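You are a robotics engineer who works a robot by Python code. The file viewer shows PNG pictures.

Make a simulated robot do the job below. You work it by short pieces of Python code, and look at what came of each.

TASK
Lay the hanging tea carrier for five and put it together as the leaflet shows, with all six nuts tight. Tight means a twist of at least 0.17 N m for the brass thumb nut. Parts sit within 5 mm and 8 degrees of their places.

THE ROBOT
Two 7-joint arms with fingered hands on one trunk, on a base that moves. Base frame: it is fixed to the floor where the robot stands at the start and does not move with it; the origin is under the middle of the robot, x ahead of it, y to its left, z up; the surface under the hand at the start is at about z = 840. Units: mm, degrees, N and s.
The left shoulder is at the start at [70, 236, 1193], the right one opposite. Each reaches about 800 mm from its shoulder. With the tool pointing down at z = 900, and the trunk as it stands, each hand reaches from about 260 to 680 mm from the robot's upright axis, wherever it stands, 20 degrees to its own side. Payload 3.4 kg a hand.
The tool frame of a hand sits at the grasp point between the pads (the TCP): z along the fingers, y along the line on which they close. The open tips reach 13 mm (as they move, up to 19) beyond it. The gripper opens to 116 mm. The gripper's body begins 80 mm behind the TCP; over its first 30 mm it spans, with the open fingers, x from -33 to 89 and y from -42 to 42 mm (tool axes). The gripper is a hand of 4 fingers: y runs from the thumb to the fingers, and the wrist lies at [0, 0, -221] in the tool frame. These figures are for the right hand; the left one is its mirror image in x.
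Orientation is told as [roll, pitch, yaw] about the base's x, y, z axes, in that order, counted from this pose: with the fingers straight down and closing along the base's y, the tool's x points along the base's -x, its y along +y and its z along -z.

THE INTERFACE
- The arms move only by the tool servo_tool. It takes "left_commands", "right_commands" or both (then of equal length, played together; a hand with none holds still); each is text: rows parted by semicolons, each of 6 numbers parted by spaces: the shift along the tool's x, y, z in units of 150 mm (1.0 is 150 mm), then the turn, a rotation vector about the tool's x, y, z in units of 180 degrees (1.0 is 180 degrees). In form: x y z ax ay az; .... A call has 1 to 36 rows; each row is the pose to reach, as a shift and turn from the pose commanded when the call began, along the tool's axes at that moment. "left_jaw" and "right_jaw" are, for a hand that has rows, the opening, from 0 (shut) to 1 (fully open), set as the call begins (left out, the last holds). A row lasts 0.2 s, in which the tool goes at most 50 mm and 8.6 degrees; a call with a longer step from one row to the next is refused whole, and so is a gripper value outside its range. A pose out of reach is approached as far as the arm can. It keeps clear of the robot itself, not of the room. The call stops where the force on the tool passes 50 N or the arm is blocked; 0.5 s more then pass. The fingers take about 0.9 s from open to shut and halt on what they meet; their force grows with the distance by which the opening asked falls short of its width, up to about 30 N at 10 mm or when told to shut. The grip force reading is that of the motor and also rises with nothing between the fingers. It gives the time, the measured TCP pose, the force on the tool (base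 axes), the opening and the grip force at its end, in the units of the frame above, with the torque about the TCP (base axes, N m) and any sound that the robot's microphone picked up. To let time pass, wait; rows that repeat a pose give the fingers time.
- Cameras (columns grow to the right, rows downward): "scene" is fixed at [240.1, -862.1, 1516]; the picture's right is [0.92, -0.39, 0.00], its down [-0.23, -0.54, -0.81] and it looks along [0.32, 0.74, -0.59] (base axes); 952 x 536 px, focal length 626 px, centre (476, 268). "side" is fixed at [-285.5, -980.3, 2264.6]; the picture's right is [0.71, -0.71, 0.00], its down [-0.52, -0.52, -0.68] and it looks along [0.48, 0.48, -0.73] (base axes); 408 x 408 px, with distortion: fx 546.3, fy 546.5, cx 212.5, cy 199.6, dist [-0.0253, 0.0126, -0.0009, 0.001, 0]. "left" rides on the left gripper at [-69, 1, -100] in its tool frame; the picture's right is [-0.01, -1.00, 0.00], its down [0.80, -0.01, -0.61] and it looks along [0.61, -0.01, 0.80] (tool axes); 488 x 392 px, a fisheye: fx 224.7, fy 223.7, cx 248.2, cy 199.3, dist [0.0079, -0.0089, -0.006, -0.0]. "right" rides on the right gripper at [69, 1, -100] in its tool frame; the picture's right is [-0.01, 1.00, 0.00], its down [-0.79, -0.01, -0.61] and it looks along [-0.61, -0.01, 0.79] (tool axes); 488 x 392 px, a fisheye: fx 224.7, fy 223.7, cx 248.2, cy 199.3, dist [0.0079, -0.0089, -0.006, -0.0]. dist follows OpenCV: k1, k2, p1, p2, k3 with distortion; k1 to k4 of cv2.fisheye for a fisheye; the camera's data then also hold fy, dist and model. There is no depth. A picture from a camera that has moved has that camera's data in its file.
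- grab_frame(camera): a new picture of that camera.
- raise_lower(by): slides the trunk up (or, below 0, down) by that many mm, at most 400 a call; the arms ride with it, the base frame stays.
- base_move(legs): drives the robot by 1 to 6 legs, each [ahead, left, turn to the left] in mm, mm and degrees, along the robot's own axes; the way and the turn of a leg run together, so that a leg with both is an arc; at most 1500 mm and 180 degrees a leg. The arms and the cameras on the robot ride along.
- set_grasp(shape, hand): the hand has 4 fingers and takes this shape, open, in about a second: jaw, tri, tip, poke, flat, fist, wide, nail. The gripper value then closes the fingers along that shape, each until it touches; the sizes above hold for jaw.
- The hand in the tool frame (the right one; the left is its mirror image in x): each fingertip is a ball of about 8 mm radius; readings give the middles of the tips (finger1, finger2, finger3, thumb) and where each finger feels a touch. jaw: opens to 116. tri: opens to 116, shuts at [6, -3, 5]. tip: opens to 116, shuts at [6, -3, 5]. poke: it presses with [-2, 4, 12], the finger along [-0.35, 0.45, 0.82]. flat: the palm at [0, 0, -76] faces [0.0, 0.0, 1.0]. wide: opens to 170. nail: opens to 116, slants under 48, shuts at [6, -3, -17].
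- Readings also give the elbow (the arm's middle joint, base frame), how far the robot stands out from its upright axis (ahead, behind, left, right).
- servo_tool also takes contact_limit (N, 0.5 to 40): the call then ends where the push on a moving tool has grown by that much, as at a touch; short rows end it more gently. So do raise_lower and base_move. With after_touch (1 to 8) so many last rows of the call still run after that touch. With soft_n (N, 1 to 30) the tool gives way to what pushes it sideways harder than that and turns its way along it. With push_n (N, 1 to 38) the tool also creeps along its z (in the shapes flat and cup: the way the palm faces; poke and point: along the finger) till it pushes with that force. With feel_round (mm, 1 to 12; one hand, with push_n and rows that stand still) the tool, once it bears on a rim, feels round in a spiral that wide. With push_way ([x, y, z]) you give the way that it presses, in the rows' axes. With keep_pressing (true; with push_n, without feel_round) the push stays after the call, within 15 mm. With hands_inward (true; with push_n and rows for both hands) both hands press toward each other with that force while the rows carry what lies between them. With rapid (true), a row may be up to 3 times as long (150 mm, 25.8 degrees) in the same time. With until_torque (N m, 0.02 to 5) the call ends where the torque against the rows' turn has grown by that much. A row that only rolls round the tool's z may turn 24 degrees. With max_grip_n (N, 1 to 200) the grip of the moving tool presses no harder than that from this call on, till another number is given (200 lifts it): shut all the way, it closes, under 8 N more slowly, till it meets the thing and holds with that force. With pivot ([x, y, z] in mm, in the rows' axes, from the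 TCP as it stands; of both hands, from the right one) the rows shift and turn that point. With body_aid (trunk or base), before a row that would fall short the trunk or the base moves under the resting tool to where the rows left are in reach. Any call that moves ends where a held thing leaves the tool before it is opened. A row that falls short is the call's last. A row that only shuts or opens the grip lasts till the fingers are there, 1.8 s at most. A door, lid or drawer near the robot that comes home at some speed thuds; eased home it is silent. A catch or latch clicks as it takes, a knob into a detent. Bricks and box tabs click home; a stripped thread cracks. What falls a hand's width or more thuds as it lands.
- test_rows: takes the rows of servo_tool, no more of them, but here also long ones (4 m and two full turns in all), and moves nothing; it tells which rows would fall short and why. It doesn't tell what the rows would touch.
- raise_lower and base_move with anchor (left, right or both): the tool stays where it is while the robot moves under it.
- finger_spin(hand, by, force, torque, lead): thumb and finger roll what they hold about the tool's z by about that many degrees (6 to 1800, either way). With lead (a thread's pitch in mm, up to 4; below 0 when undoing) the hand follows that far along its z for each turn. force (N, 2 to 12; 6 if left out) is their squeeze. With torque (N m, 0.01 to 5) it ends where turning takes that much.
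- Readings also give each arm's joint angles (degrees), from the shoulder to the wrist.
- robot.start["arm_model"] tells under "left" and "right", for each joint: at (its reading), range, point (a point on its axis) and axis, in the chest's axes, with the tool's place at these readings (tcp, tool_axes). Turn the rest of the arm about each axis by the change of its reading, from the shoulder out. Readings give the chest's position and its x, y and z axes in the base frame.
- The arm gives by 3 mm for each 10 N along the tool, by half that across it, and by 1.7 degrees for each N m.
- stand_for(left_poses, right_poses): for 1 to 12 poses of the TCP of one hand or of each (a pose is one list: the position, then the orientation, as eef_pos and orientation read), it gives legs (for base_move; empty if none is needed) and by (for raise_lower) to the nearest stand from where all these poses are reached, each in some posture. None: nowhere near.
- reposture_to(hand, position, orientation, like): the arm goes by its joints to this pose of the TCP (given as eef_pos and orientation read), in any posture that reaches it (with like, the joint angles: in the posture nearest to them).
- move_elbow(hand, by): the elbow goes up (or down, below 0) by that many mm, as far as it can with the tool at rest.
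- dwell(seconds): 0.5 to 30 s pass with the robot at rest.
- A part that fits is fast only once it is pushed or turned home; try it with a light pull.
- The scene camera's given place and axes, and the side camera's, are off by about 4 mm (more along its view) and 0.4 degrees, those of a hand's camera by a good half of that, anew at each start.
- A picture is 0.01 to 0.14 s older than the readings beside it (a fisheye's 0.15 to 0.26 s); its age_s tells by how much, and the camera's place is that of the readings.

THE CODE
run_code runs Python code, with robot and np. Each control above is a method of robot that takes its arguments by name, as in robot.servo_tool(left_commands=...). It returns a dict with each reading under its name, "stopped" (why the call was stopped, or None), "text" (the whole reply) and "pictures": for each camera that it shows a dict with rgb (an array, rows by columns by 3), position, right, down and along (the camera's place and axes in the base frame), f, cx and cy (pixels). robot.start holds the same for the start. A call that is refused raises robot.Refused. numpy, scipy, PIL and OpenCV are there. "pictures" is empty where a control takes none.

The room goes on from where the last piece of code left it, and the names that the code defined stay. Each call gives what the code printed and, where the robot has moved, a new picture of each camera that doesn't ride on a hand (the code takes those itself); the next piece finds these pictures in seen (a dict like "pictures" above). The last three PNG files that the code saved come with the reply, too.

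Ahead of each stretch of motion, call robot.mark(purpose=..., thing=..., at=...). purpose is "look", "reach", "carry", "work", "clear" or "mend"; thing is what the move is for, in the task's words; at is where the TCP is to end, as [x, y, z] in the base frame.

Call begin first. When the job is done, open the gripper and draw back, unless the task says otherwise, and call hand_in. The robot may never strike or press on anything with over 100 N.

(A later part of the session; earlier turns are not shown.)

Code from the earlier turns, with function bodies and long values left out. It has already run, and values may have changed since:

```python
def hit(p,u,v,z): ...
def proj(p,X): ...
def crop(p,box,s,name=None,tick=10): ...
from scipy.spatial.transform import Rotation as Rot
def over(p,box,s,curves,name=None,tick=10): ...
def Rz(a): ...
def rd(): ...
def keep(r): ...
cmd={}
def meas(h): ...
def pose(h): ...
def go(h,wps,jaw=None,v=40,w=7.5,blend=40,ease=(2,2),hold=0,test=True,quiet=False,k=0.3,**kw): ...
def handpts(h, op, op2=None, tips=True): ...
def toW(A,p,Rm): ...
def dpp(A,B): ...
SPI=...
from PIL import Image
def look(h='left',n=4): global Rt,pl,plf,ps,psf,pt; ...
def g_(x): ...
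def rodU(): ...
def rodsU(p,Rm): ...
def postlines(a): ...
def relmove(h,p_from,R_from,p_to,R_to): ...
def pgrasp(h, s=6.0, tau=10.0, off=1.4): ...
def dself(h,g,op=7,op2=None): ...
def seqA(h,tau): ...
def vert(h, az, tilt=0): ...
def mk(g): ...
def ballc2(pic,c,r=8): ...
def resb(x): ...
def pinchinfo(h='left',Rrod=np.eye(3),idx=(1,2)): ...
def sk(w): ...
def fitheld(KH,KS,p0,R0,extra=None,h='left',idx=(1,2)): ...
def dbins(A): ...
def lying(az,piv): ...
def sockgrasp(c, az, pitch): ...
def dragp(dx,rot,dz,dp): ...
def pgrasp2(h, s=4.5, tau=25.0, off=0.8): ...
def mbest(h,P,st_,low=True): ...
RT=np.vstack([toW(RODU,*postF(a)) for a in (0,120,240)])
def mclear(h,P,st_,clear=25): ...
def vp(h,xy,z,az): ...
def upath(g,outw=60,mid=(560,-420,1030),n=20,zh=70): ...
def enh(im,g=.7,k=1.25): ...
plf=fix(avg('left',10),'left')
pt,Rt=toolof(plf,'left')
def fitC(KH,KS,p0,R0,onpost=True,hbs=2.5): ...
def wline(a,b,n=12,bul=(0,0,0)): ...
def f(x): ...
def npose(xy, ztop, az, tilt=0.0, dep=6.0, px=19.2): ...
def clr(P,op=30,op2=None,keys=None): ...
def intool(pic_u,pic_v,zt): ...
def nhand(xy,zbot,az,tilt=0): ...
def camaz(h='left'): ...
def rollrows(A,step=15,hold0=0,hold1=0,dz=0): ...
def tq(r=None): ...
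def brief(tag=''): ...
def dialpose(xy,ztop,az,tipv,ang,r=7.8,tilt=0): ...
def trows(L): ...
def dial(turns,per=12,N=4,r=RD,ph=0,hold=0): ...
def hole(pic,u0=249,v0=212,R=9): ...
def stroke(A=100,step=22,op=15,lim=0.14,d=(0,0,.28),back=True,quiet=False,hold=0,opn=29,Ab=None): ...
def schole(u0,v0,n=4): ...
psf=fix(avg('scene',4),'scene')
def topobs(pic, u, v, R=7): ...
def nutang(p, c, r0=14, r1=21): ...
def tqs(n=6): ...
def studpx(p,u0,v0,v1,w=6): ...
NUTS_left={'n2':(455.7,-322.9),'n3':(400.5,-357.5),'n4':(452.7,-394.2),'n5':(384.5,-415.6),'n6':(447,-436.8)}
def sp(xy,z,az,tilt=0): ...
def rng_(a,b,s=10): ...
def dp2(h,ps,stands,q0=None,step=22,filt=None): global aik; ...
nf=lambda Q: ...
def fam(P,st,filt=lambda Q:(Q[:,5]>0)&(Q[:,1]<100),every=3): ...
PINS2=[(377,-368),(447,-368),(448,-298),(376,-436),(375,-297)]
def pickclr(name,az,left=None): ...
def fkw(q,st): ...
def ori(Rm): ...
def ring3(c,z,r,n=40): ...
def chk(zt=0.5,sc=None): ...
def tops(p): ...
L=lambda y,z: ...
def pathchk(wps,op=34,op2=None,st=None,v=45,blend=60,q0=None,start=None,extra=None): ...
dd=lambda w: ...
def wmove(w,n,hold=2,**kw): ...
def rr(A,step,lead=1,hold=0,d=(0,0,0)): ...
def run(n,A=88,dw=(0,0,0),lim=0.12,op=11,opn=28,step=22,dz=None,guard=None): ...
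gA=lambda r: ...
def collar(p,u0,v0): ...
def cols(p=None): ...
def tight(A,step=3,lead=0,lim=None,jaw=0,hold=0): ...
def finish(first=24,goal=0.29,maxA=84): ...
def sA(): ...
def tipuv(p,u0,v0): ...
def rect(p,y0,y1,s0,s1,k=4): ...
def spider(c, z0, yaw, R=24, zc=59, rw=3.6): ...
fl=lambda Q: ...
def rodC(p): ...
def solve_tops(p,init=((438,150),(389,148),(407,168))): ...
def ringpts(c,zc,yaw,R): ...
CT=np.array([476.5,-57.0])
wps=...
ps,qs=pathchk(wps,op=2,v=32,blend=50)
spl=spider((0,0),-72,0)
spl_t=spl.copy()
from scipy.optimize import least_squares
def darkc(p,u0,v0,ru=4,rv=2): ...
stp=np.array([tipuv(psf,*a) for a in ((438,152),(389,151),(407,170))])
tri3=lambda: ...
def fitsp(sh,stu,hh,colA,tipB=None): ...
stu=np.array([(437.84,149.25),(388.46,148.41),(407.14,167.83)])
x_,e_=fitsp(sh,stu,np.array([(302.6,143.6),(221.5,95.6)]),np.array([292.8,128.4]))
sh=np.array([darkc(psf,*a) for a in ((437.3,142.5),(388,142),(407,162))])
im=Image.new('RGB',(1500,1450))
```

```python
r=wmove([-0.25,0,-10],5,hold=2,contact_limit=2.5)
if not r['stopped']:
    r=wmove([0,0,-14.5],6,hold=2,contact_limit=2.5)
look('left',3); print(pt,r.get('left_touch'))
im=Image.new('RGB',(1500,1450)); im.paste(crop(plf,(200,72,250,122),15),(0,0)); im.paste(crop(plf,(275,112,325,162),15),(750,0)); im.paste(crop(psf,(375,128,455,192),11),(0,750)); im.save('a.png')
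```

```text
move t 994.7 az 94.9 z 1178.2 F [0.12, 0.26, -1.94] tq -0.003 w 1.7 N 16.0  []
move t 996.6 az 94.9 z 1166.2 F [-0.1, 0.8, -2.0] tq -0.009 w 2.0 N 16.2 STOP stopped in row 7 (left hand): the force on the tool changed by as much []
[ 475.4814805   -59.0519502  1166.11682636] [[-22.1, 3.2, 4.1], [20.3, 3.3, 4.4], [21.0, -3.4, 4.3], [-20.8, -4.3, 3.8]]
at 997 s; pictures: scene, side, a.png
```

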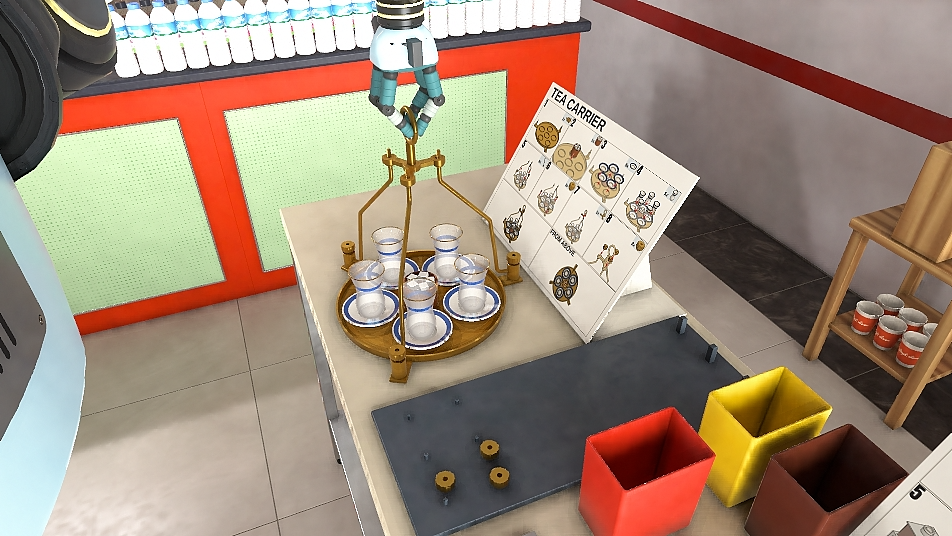

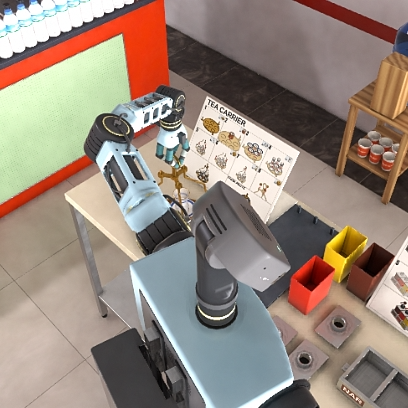

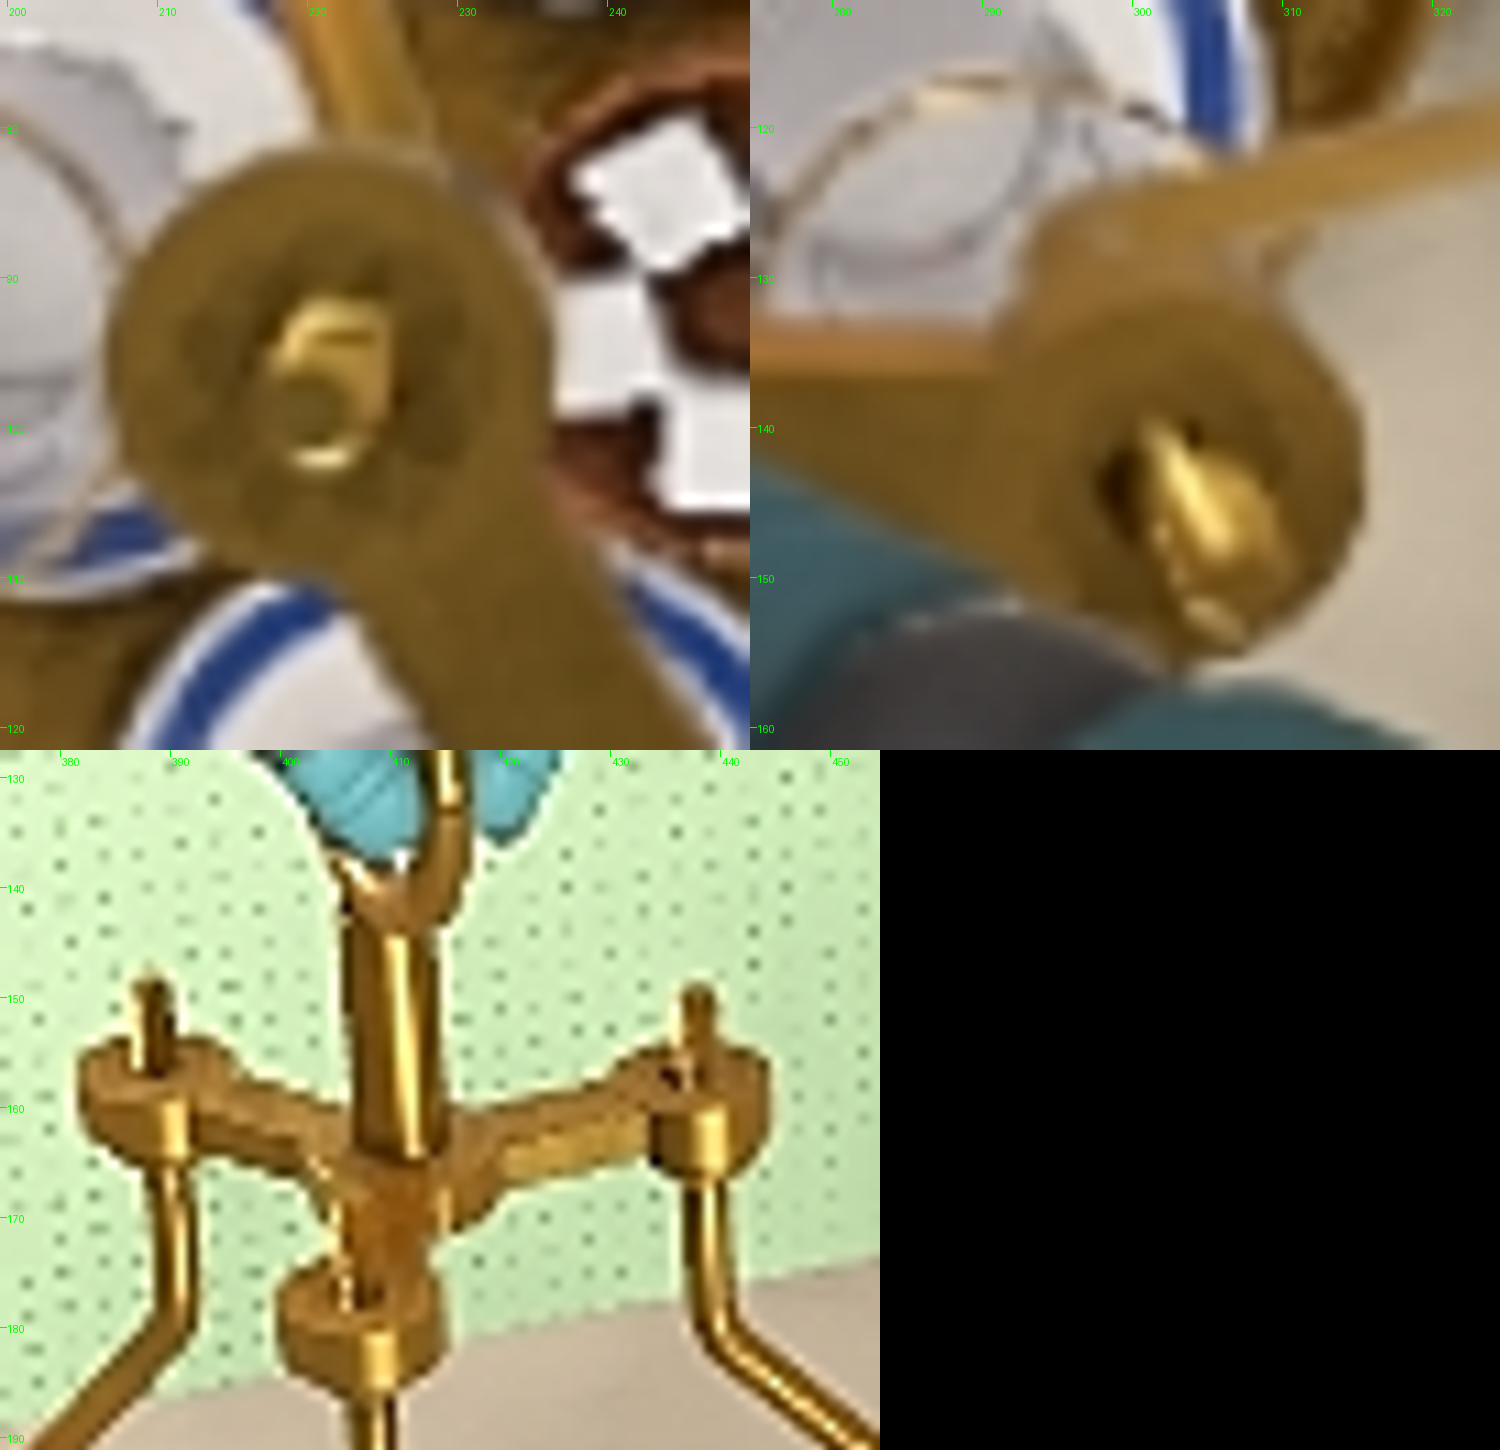

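```python
NUTS_left.pop('n2',None); SPI_old=SPI
SPI=spider((475.5,-58),1094,4.3,zc=65.5,rw=3.9)
robot.mark(purpose='clear',thing='spider with the ring',at=[475,-59,1215])
r=keep(robot.servo_tool(left_commands='0 0 0 0 0 0; 0 0 0 0 0 0',left_jaw=34/116,max_grip_n=200)); brief('open'); cmd.clear()
for k in NUTS_left: print(k,{a:round(pickclr(k,a)) for a in range(-165,181,15) if pickclr(k,a)>2})
p,Rm=meas('left'); Pk=sp(NUTS_left['n5'],930,38)
wps=[(p+[0,-5,50],Rm),(np.array([455,-200,1205.]),vert('left',80)),(np.array([410,-370,1080.]),vert('left',52)),Pk]
ps,qs=pathchk(wps,op=34,v=42,blend=45)
```

```text
open t 998.0 az 94.9 z 1166.0 F [0.32, 0.22, -0.47] tq -0.006 w 35.6 N 0.0  []
n4 {-30: 3, 45: 5, 60: 6, 75: 2, 135: 4}
n5 {-165: 4, -150: 8, -135: 6, -120: 4, -105: 4, -90: 6, -75: 8, -60: 3, 30: 6, 45: 6}
n6 {-150: 6, -135: 14, -120: 19, -105: 21, -90: 23, -75: 19, -60: 14, -45: 7, 15: 3, 150: 3}
15 rows {'leaf': 284, 'glass': 189, 'bins': 89, 'table': 73, 'spider': 12, 'rod3': 59, 'rod1': 58, 'rod2': 56, 'nutB': 307, 'nutC': 144, 'nutA': 308} arm 231 err 0.0 margin 5 [  13.   69.  -57.  108. -127.   61.    5.]
every row is in reach
left fingertips at the last pose, as now bent (base frame): [[398.0, -373.0, 927.0], [369.0, -397.0, 926.0], [399.0, -436.0, 926.0], [429.0, -413.0, 927.0]]
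at 998 s; pictures: scene, side
```

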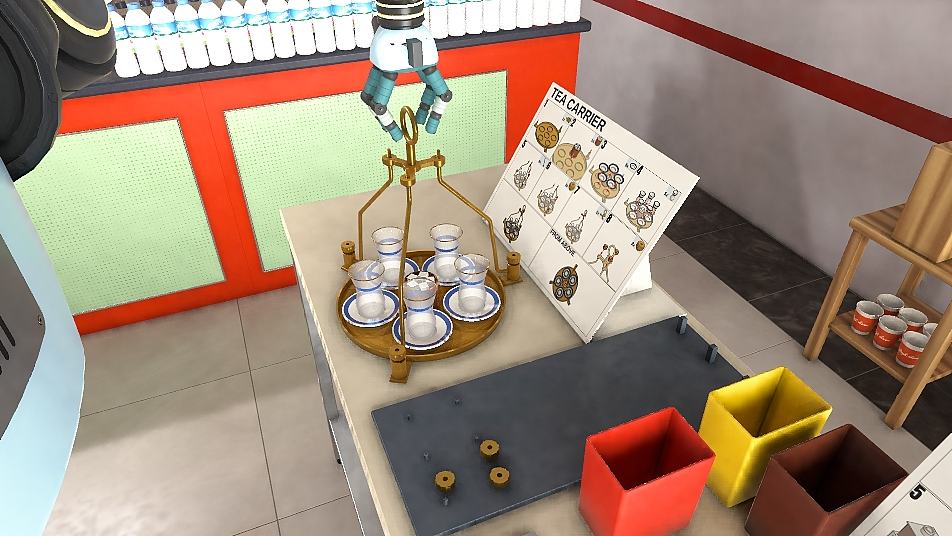

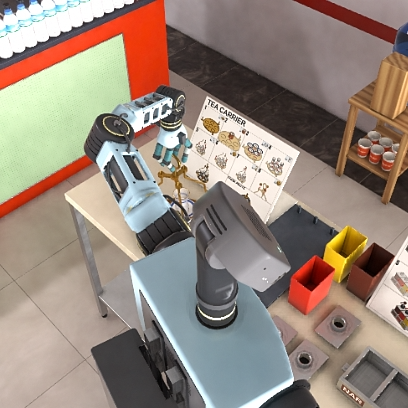

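```python
look('left',4); seatpic=dict(l=plf,s=psf,pt=pt,Rt=Rt); crop(psf,(375,100,455,192),10,'b.png')
robot.mark(purpose='reach',thing='brass thumb nut',at=sp(NUTS_left['n5'],865,38)[0].tolist())
go('left',wps,v=42,blend=45,hold=2)
def findnut(k):
    look('left',3); u=proj(plf,np.array([[*NUTS_left[k],864]]))[0]; h_=hole(plf,*u,8); n=hit(plf,h_[0],h_[1],864); print(u,h_,n,pt,meas('left')[0],rd()['left_elbow'])
    over(plf,(124,100,372,300),4,[np.array([[*v,864]]) for v in NUTS_left.values()]+[np.array([[*v,857]]) for v in PINS2],'a.png',tick=20); return n
n=findnut('n5')
```

```text
t 1002.3  | pos [396.5, -405.9, 933.0] ori [0.0, -0.2, 38.2] F [0.4, 0.2, 1.0] T [0.01, -0.01, 0.02] w 35.4 grip 0.0 q [  10.   70.  -53.  110. -128.   62.    5.]
      left_mean force: [0.48, 0.11, -0.41]
[248.57482646 160.18391623] (np.float64(247.74847115128955), np.float64(158.88327572454133), np.int64(36)) [ 385.0255379  -414.31047806  864.        ] [ 397.79443707 -405.07645999  931.52277814] [ 396.5 -405.9  933. ] [234.5, -200.4, 1311.7]
at 1002 s; pictures: scene, side, b.png, a.png
```

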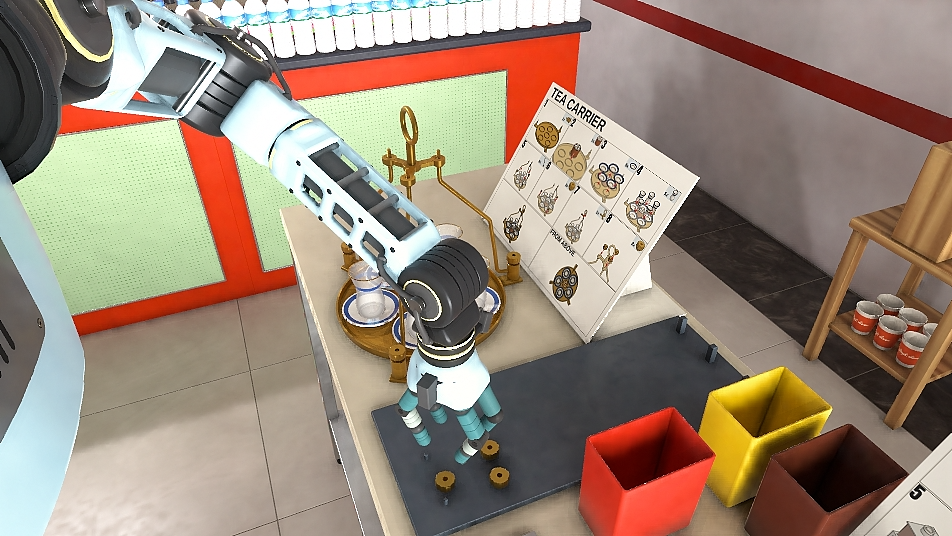

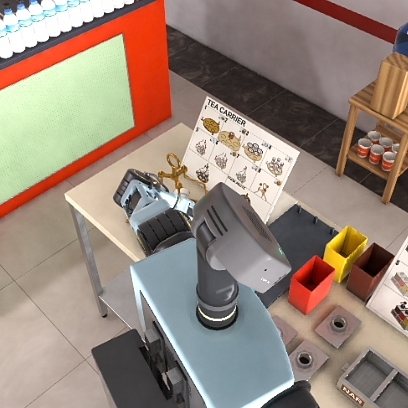

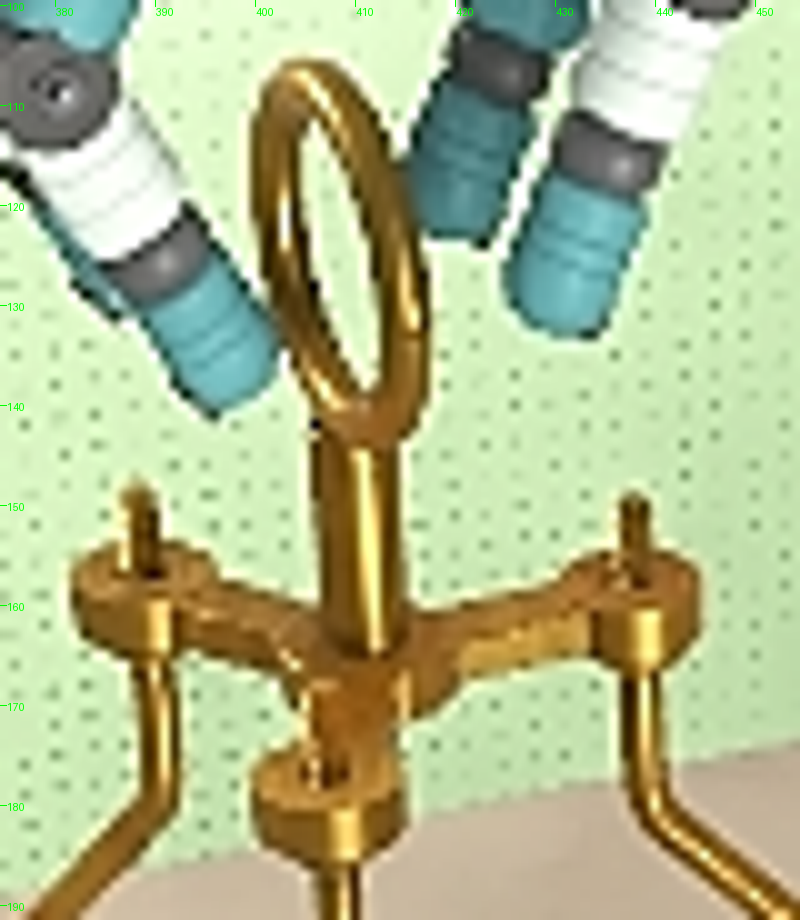

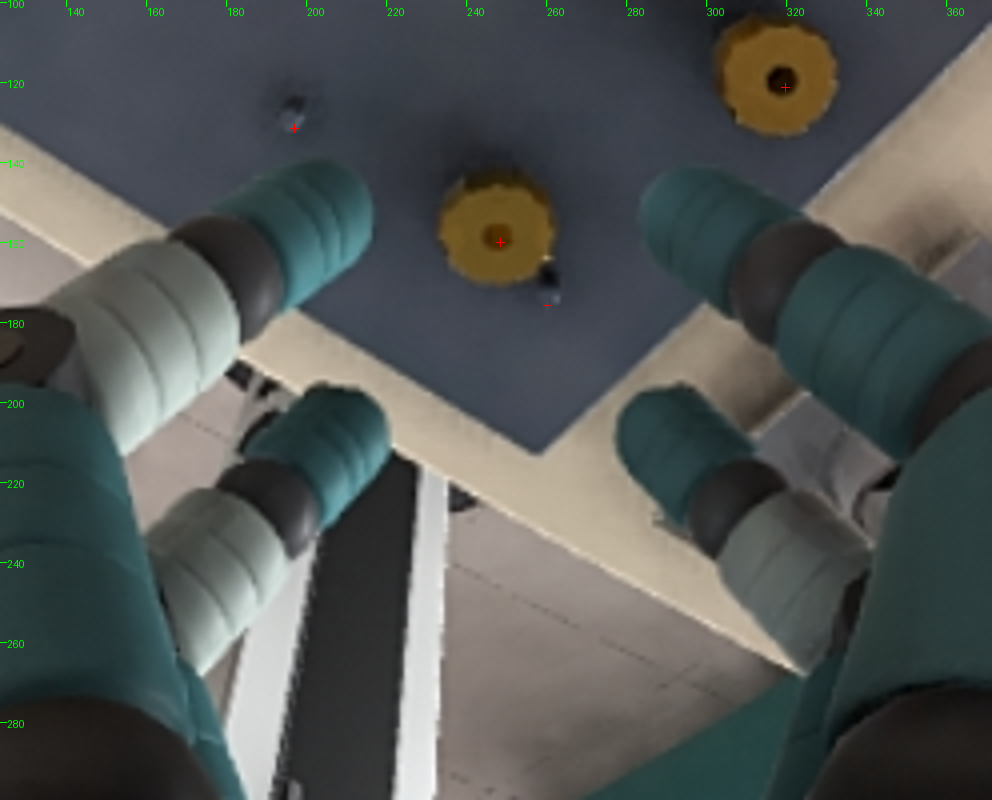

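```python
def picknut(n,az):
    off=meas('left')[0]-pt
    P=sp(n[:2]+0.5*off[:2],865.8,az); P=(P[0]-P[1]@[0.3,0,0],P[1])
    go('left',[P],v=22,ease=(1,3),hold=2)
    look('left',2); h_=hole(plf,249,213,10); z=0.5*(pt[2]+meas('left')[0][2]); t_=intool(h_[0],h_[1],z-864.3); print(h_,t_,pt)
    crop(plf,(174,140,324,270),6,'b.png',tick=20)
    d=np.array([t_[0]-18.4,t_[1]-0.2,np.clip(z-865.0,-1,1.5)])
    if np.abs(d[:2]).max()>3.5: print('off',d); return False
    r=keep(robot.servo_tool(left_commands='; '.join(['%.5f %.5f %.5f 0 0 0'%tuple(d/150)]*3),left_jaw=10/116,max_grip_n=200)); brief('grip'); cmd.clear(); return True
TS={k:np.array([475.5,-58])+41.8*np.array([np.cos(np.radians(a+4.3)),np.sin(np.radians(a+4.3))]) for k,a in (('A',0),('B',120),('C',240))}
for a in range(-40,51,10): print(a,[round(dpp(toW(handpts('left',*o),*sp(TS['A'],1116.5,a)),SPI[SPI[:,2]>1102])) for o in ((28,28),(2,23))],end='; ')
print()
if picknut(n,38):
    p,Rm=meas('left'); Ph=sp(TS['A'],1141,25)
    wps=[(p+[0,0,60],Rm),(np.array([470,-300,1090.]),vert('left',32)),(np.array([560,-130,1175.]),vert('left',25)),(Ph[0]+[8,0,25],Ph[1]),Ph]
    ps,qs=pathchk(wps,op=2,op2=23,v=42,blend=45)
```

```text
-40 [-2, -2]; -30 [6, 6]; -20 [13, 13]; -10 [20, 20]; 0 [22, 22]; 10 [22, 22]; 20 [19, 19]; 30 [12, 12]; 40 [5, 5]; 50 [-3, -3]; 
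t 1003.9  | pos [400.3, -402.7, 864.8] ori [0.1, -0.1, 37.5] F [0.6, 0.0, -0.6] T [-0.04, -0.01, -0.01] w 35.4 grip 0.0 q [  10.   60.  -56.   95. -132.   56.   -0.]
      left_mean force: [-0.11, -0.18, -0.45]
(np.float64(250.3547062539482), np.float64(217.6302379448305), np.int64(63)) [20.41741934 -0.6823557   0.24850144] [ 401.32608579 -402.4492759   864.29700288]
grip t 1005.1 az 37.6 z 866.1 F [0.2, 0.26, 0.05] tq -0.018 w 16.9 N 21.7  []
16 rows {'leaf': 245, 'glass': 165, 'bins': 96, 'table': 23, 'spider': 17, 'rod3': 21, 'rod1': 49, 'rod2': 60, 'nutB': 288, 'nutC': 132, 'nutA': 250} arm 204 err 0.0 margin 5 [  40.   77.  -33.   43. -102.   88.  -89.]
every row is in reach
left fingertips at the last pose, as now bent (base frame): [[547.0, -36.0, 1141.0], [506.0, -39.0, 1135.0], [520.0, -68.0, 1135.0], [551.0, -45.0, 1139.0]]
at 1007 s; pictures: scene, side, b.png
```

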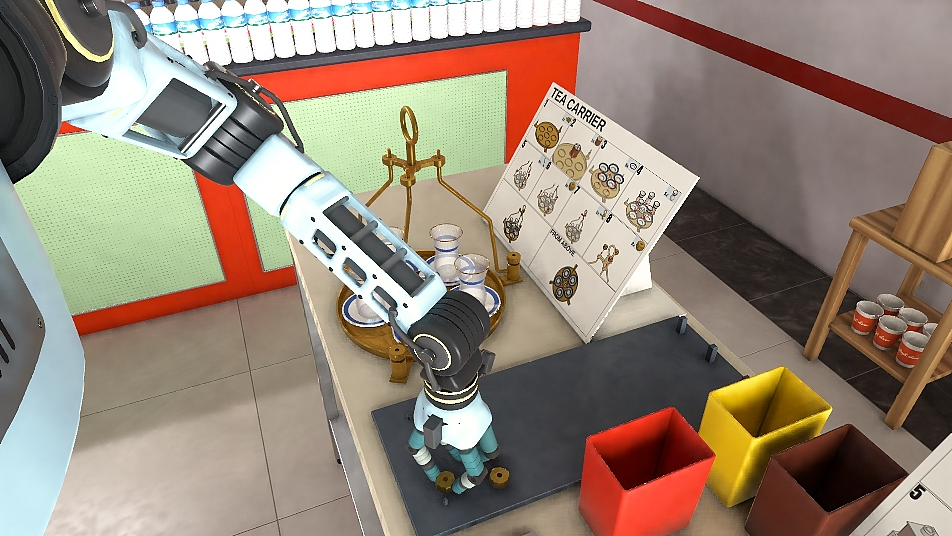

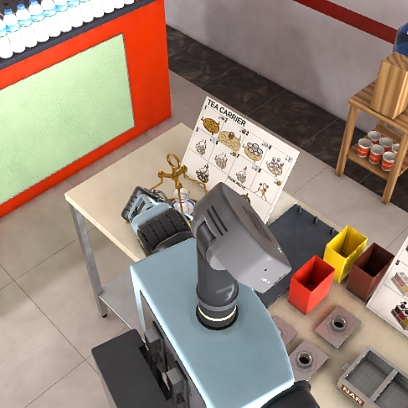

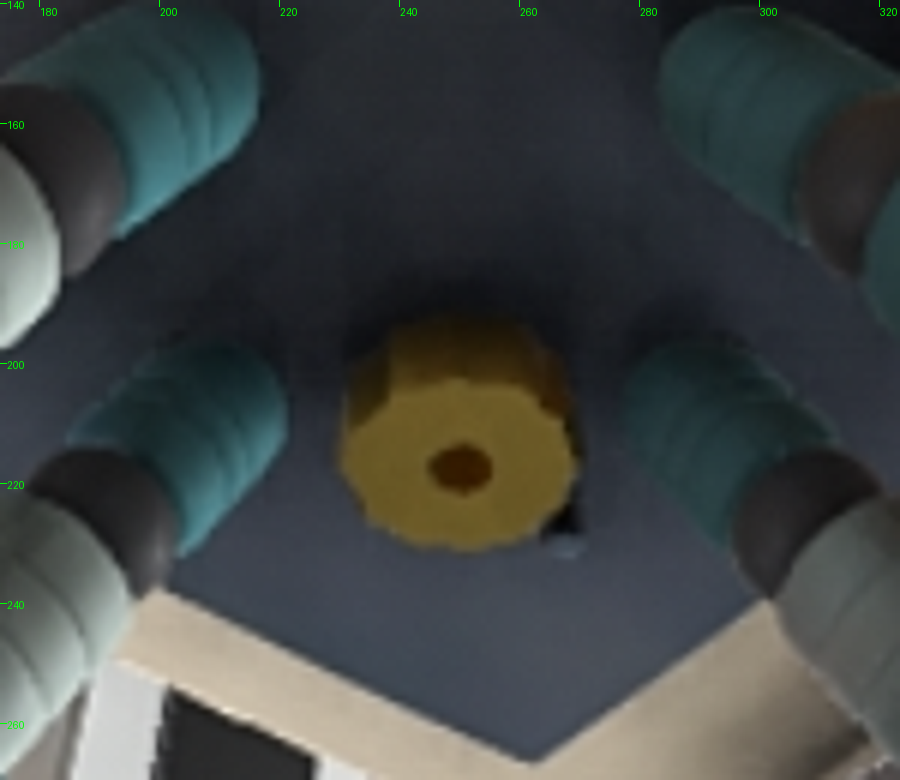

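```python
robot.mark(purpose='carry',thing='brass thumb nut',at=sp(TS['A'],1123,25)[0].tolist())
go('left',wps,v=42,blend=45,ease=(3,3),hold=3)
def hov(k,box):
    look('left',3); h_=hole(plf,249,215); print(h_,intool(h_[0],h_[1],0.5),pt,meas('left')[0],rd()['left_elbow'])
    im=Image.new('RGB',(1500,800))
    im.paste(over(plf,(208,160,288,240),10,[ring3(TS[k],1100.5,11.5),np.array([[*TS[k],1100.5],[*TS[k],1114.6]])]),(0,0))
    im.paste(over(psf,box,14,[np.array([[*TS[k],1100.5],[*TS[k],1141]])]),(800,0)); im.save('a.png'); return h_
hov('A',(413,118,463,175))
```

```text
t 1012.9  | pos [529.2, -47.1, 1138.4] ori [-0.1, 0.0, 25.2] F [0.2, -0.9, 0.1] T [-0.03, -0.02, -0.02] w 17.2 grip 22.7 q [  35.   78.  -28.   45. -102.   88.  -88.]
      left_mean force: [0.0, -0.04, -0.7] / left_touch: [-, [18.8, 11.4, 3.4], [18.3, -12.0, 4.0], -]
(np.float64(248.828477868112), np.float64(216.97448057813912), np.int64(59)) [20.12512031  0.2183169   0.5       ] [ 530.49122281  -46.31846426 1138.47907865] [ 529.2  -47.1 1138.4] [259.4, -193.2, 1383.0]
at 1017 s; pictures: scene, side, a.png
```

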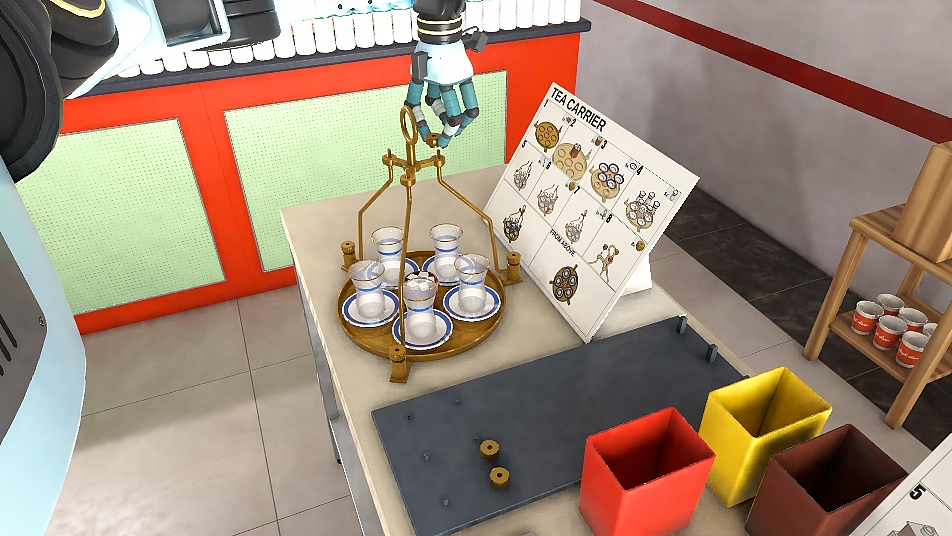

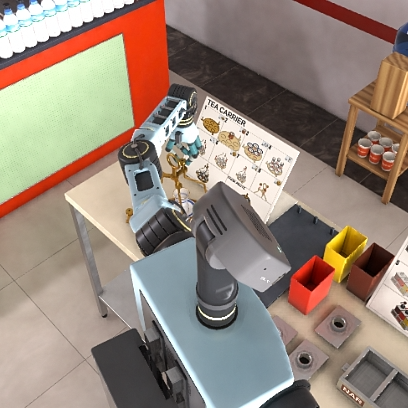

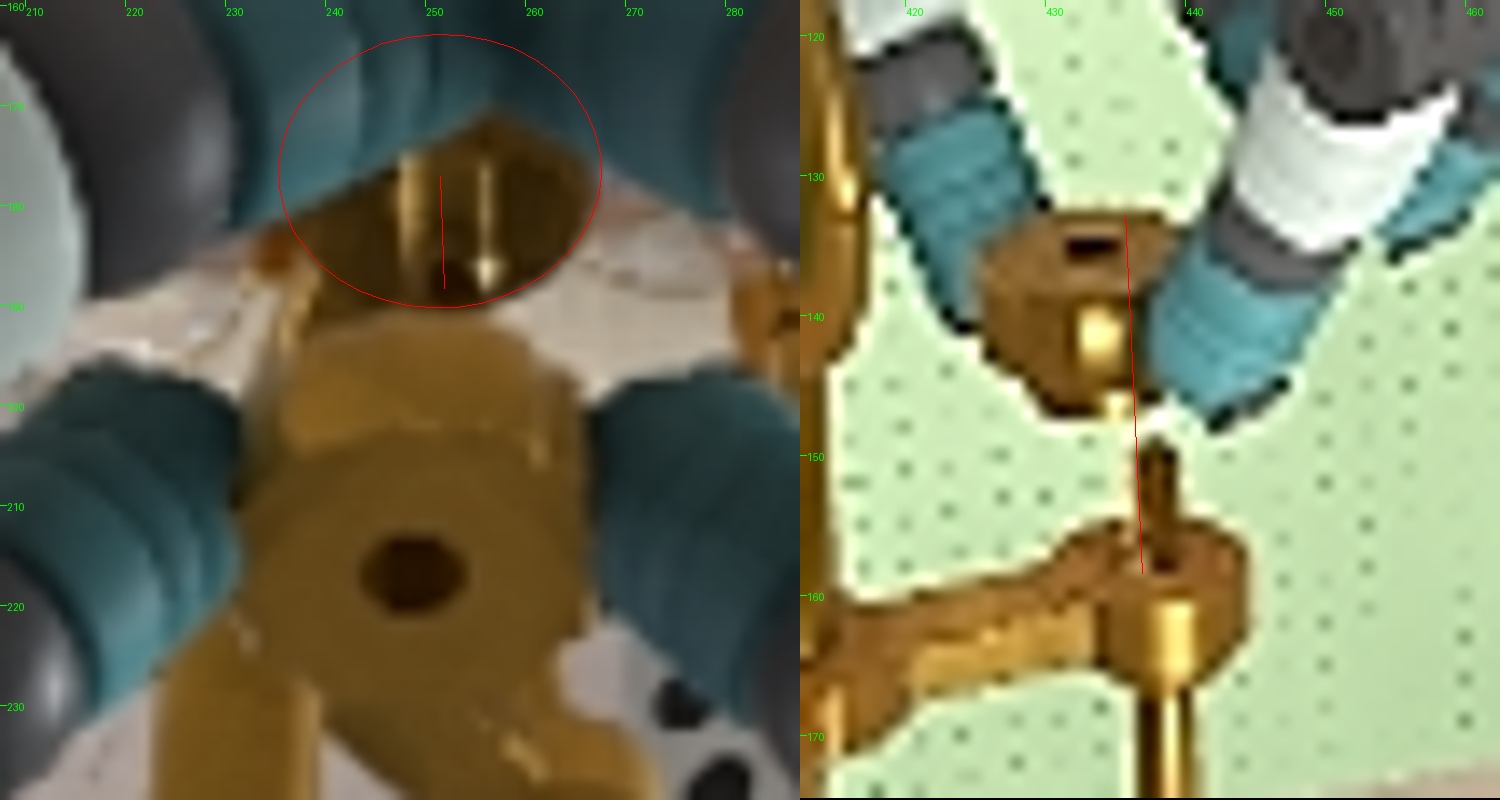

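```python
def offset(k,stud_px,nut_scene,stud_scene_u,h_,ztip=1114.6):
    zt=0.5*(pt[2]+meas('left')[0][2])-ztip; s_=intool(*stud_px,zt); n_=intool(h_[0],h_[1],0.0); dt=s_-n_; print('hand cam: stud - nut in tool',dt.round(1))
    P0_=np.r_[TS[k],1125]; Ju=np.array([proj(psf,np.array([P0_+e]))[0,0]-proj(psf,np.array([P0_]))[0,0] for e in np.eye(3)])
    du=stud_scene_u+Ju[2]*(pt[2]-1108)-nut_scene[0]
    A_=np.array([Rt[:2,1]/.3,Rt[:2,0]/1.0,Ju[:2]/.25]); b_=np.array([dt[1]/.3,dt[0]/1.0,du/.25]); d=np.linalg.lstsq(A_,b_,rcond=None)[0]; print('world',d.round(2),'res',(A_@d-b_).round(1)); return d
h_=hole(plf,249,216); ns=darkc(psf,433.3,135); print(ns)
d=offset('A',(252.3,188.2),ns,437.85,h_)
wmove([d[0],d[1],-4.5],3,hold=3)
look('left',2); print(darkc(psf,437,138),pt); h_=hov('A',(413,118,463,175))
```

```text
(np.float64(433.24733420026007), np.float64(135.26475942782835))
hand cam: stud - nut in tool [-4.1 -2.4 23.8]
world [ 5.56 -0.13] res [-0.3 -0.8 -0.4]
move t 1020.4 az 25.2 z 1135.0 F [-0.16, -0.02, -0.43] tq 0.011 w 17.2 N 22.3  []
(np.float64(436.9846266471449), np.float64(137.68101512933137)) [ 536.36879639  -45.56674697 1133.38488711]
(np.float64(248.83360899768442), np.float64(216.98114455838572), np.int64(60)) [20.13041189  0.21523675  0.5       ] [ 536.36269569  -45.56953069 1133.38949627] [ 535.2  -46.2 1135. ] [269.1, -198.6, 1373.0]
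at 1027 s; pictures: scene, side, a.png
```

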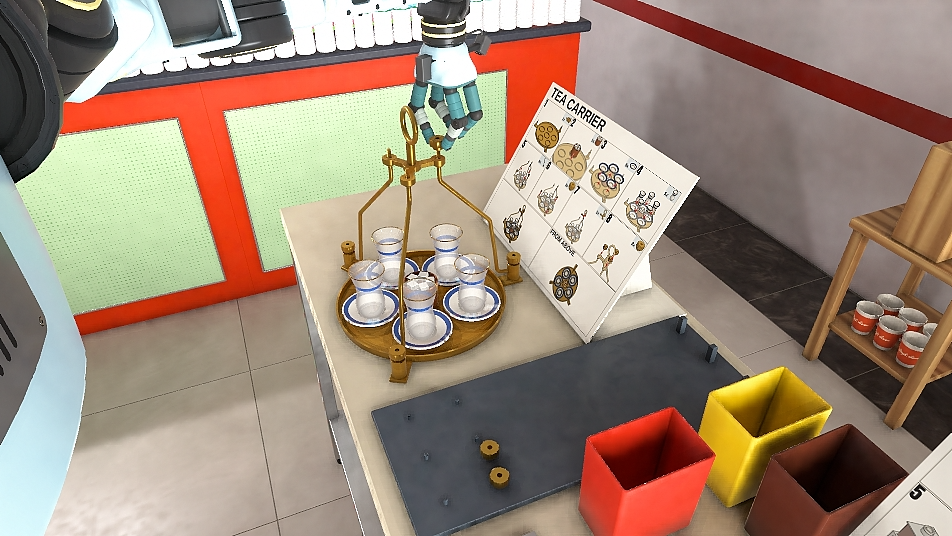

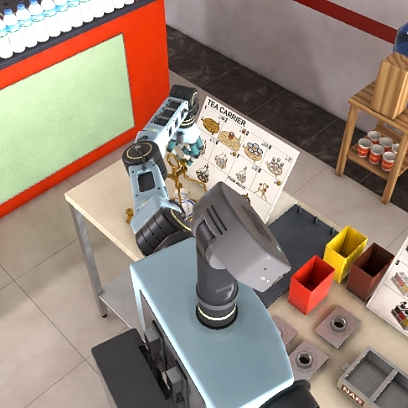

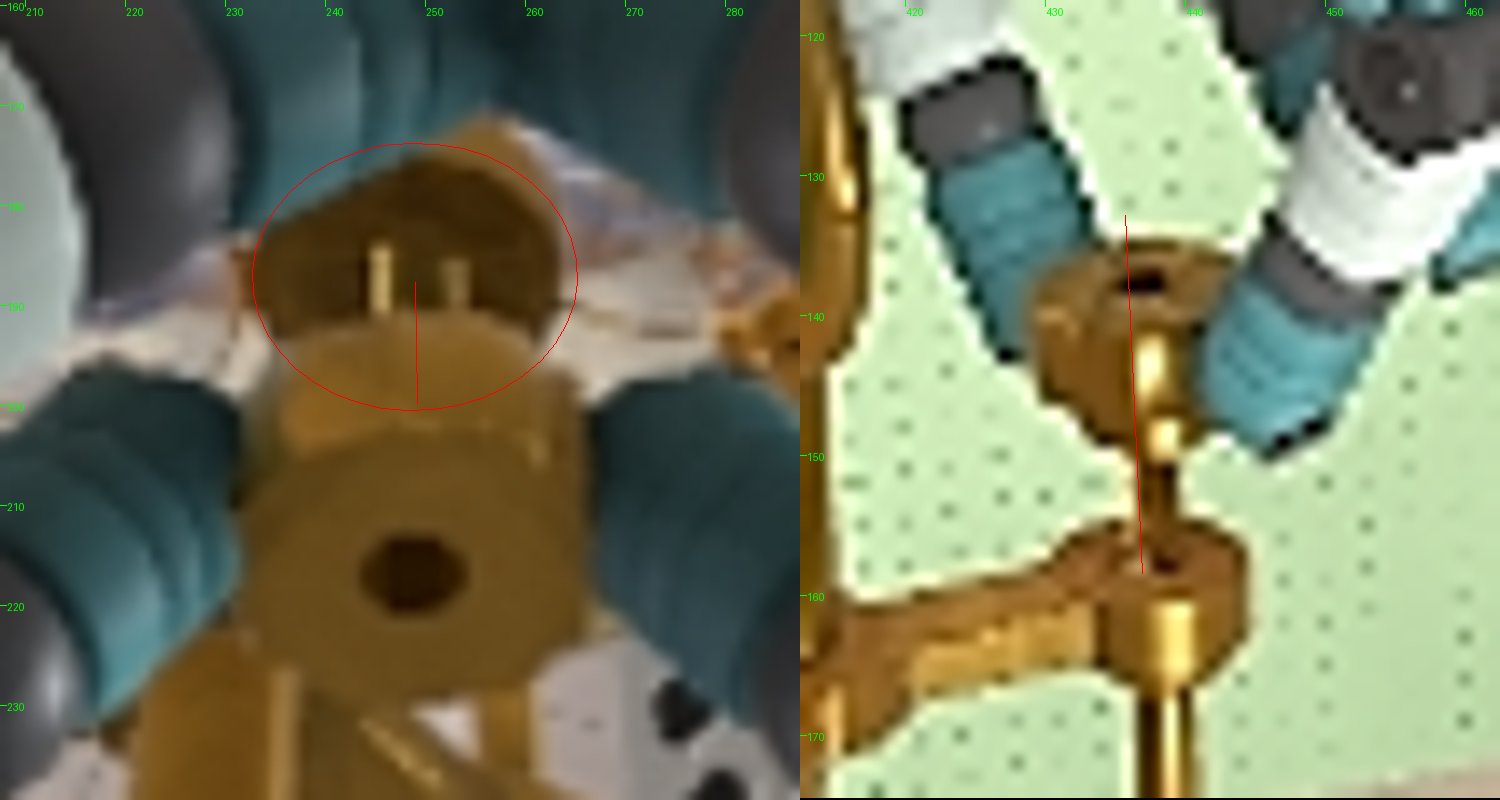

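```python
r=wmove([0.2,-0.35,-11.5],6,hold=2,contact_limit=3)
h_=hov('A',(413,118,463,175)); print(darkc(psf,437,144))
```

```text
move t 1031.5 az 25.2 z 1122.1 F [0.21, 0.33, -0.89] tq 0.014 w 17.2 N 22.6 STOP stopped in row 8 (left hand): the force on the tool changed by as much []
(np.float64(248.89141708117262), np.float64(216.75150809609482), np.int64(64)) [19.94759329  0.18318733  0.5       ] [ 536.78478495  -44.84546689 1122.49901757] [ 534.9  -47.  1122.1] [269.5, -199.4, 1372.8]
(np.float64(437.6152671755725), np.float64(144.4055979643766))
at 1036 s; pictures: scene, side, a.png
```

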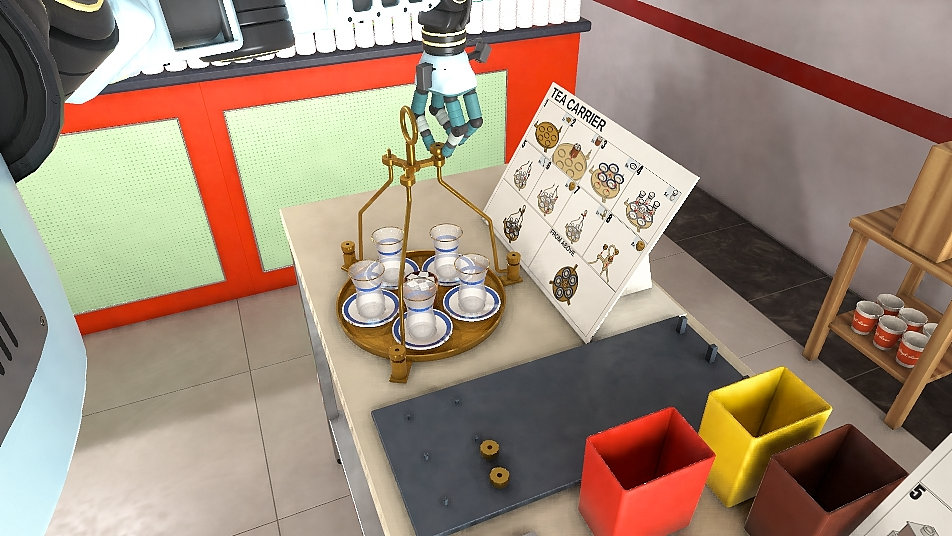

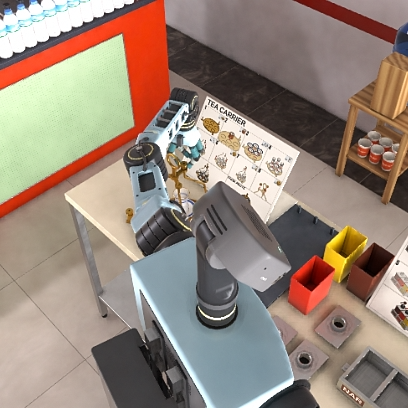

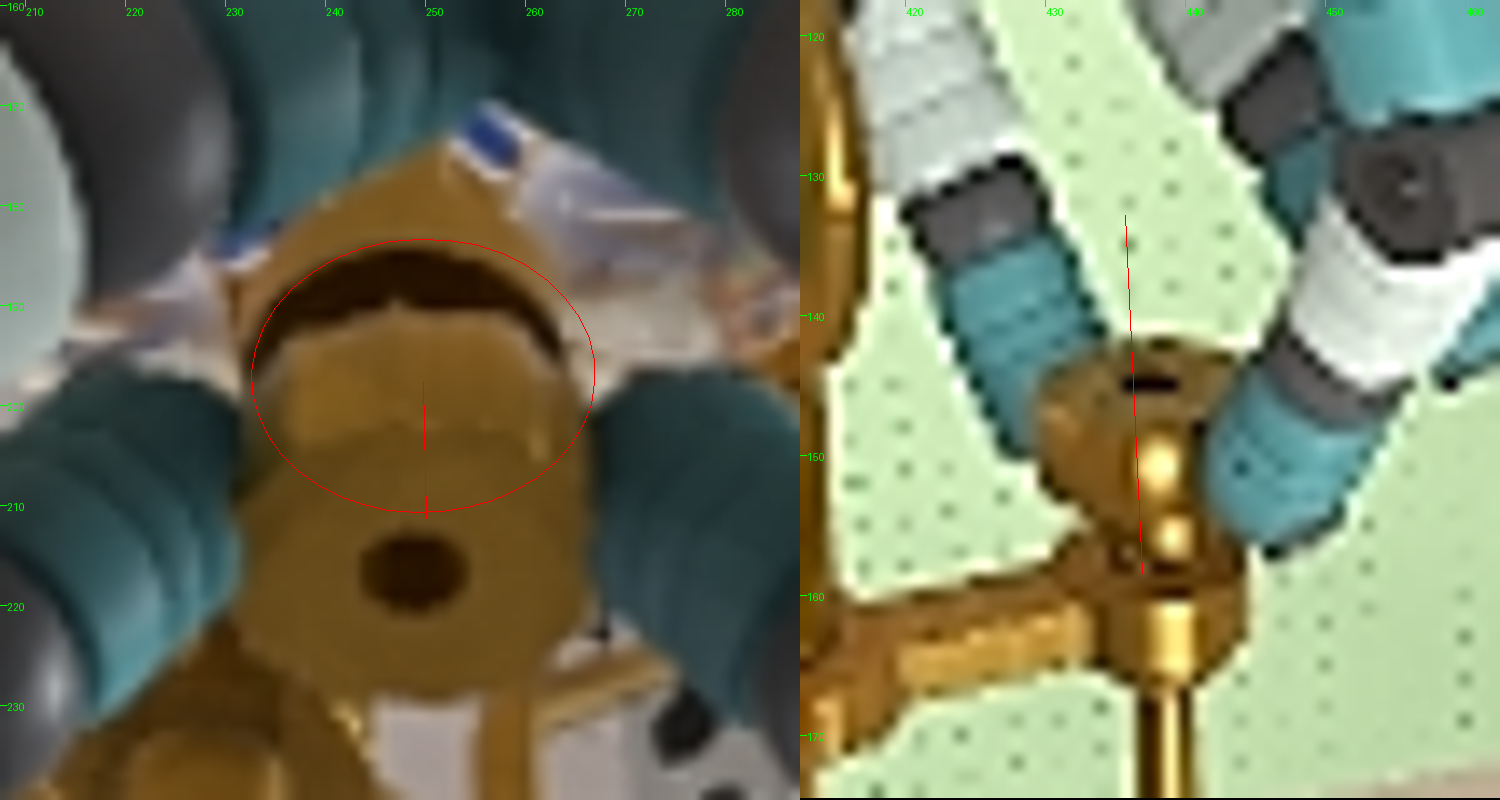

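```python
AX=np.array([0,0,1.]); PIV=[19.1,0.2,0]
robot.mark(purpose='work',thing='brass thumb nut on top, far stud',at=sp(TS['A'],1117,5)[0].tolist())
r=keep(robot.servo_tool(left_commands=rr(52,13,lead=0,d=AX*0.7,hold=1),pivot=PIV,until_torque=0.14,rapid=True)); brief('turn'); cmd.clear(); print(r.get('left_touch'))
if not r['stopped']:
    r=keep(robot.servo_tool(left_commands=rr(-64,20,lead=1,hold=2,d=AX*.1),pivot=PIV,left_jaw=28/116,rapid=True)); brief('back'); print(r.get('left_touch'))
chk(zt=0,sc=(385,100,460,195)); print(darkc(psf,437,145))
```

```text
turn t 1037.9 az -26.7 z 1121.9 F [-0.7, 0.0, -0.1] tq 0.024 w 17.2 N 22.1  []
[None, [18.6, 11.5, 3.7], [17.5, -12.5, 3.0], None]
back t 1040.0 az 37.4 z 1123.2 F [-0.31, 0.22, 0.04] tq 0.017 w 29.0 N 0.1  []
None
pt [ 534.3  -41.9 1122.5] hole [247.8 217.   60. ] [19.73  0.83  0.  ] tops [437.0, 388.83, 408.38] elbow [271.9, -202.0, 1371.5] [38.5, 74.5, -30.6, 39.8, -104.2, 86.2, -78.4]
(np.float64(437.065306122449), np.float64(144.78775510204082))
at 1040 s; pictures: scene, side, a.png
```

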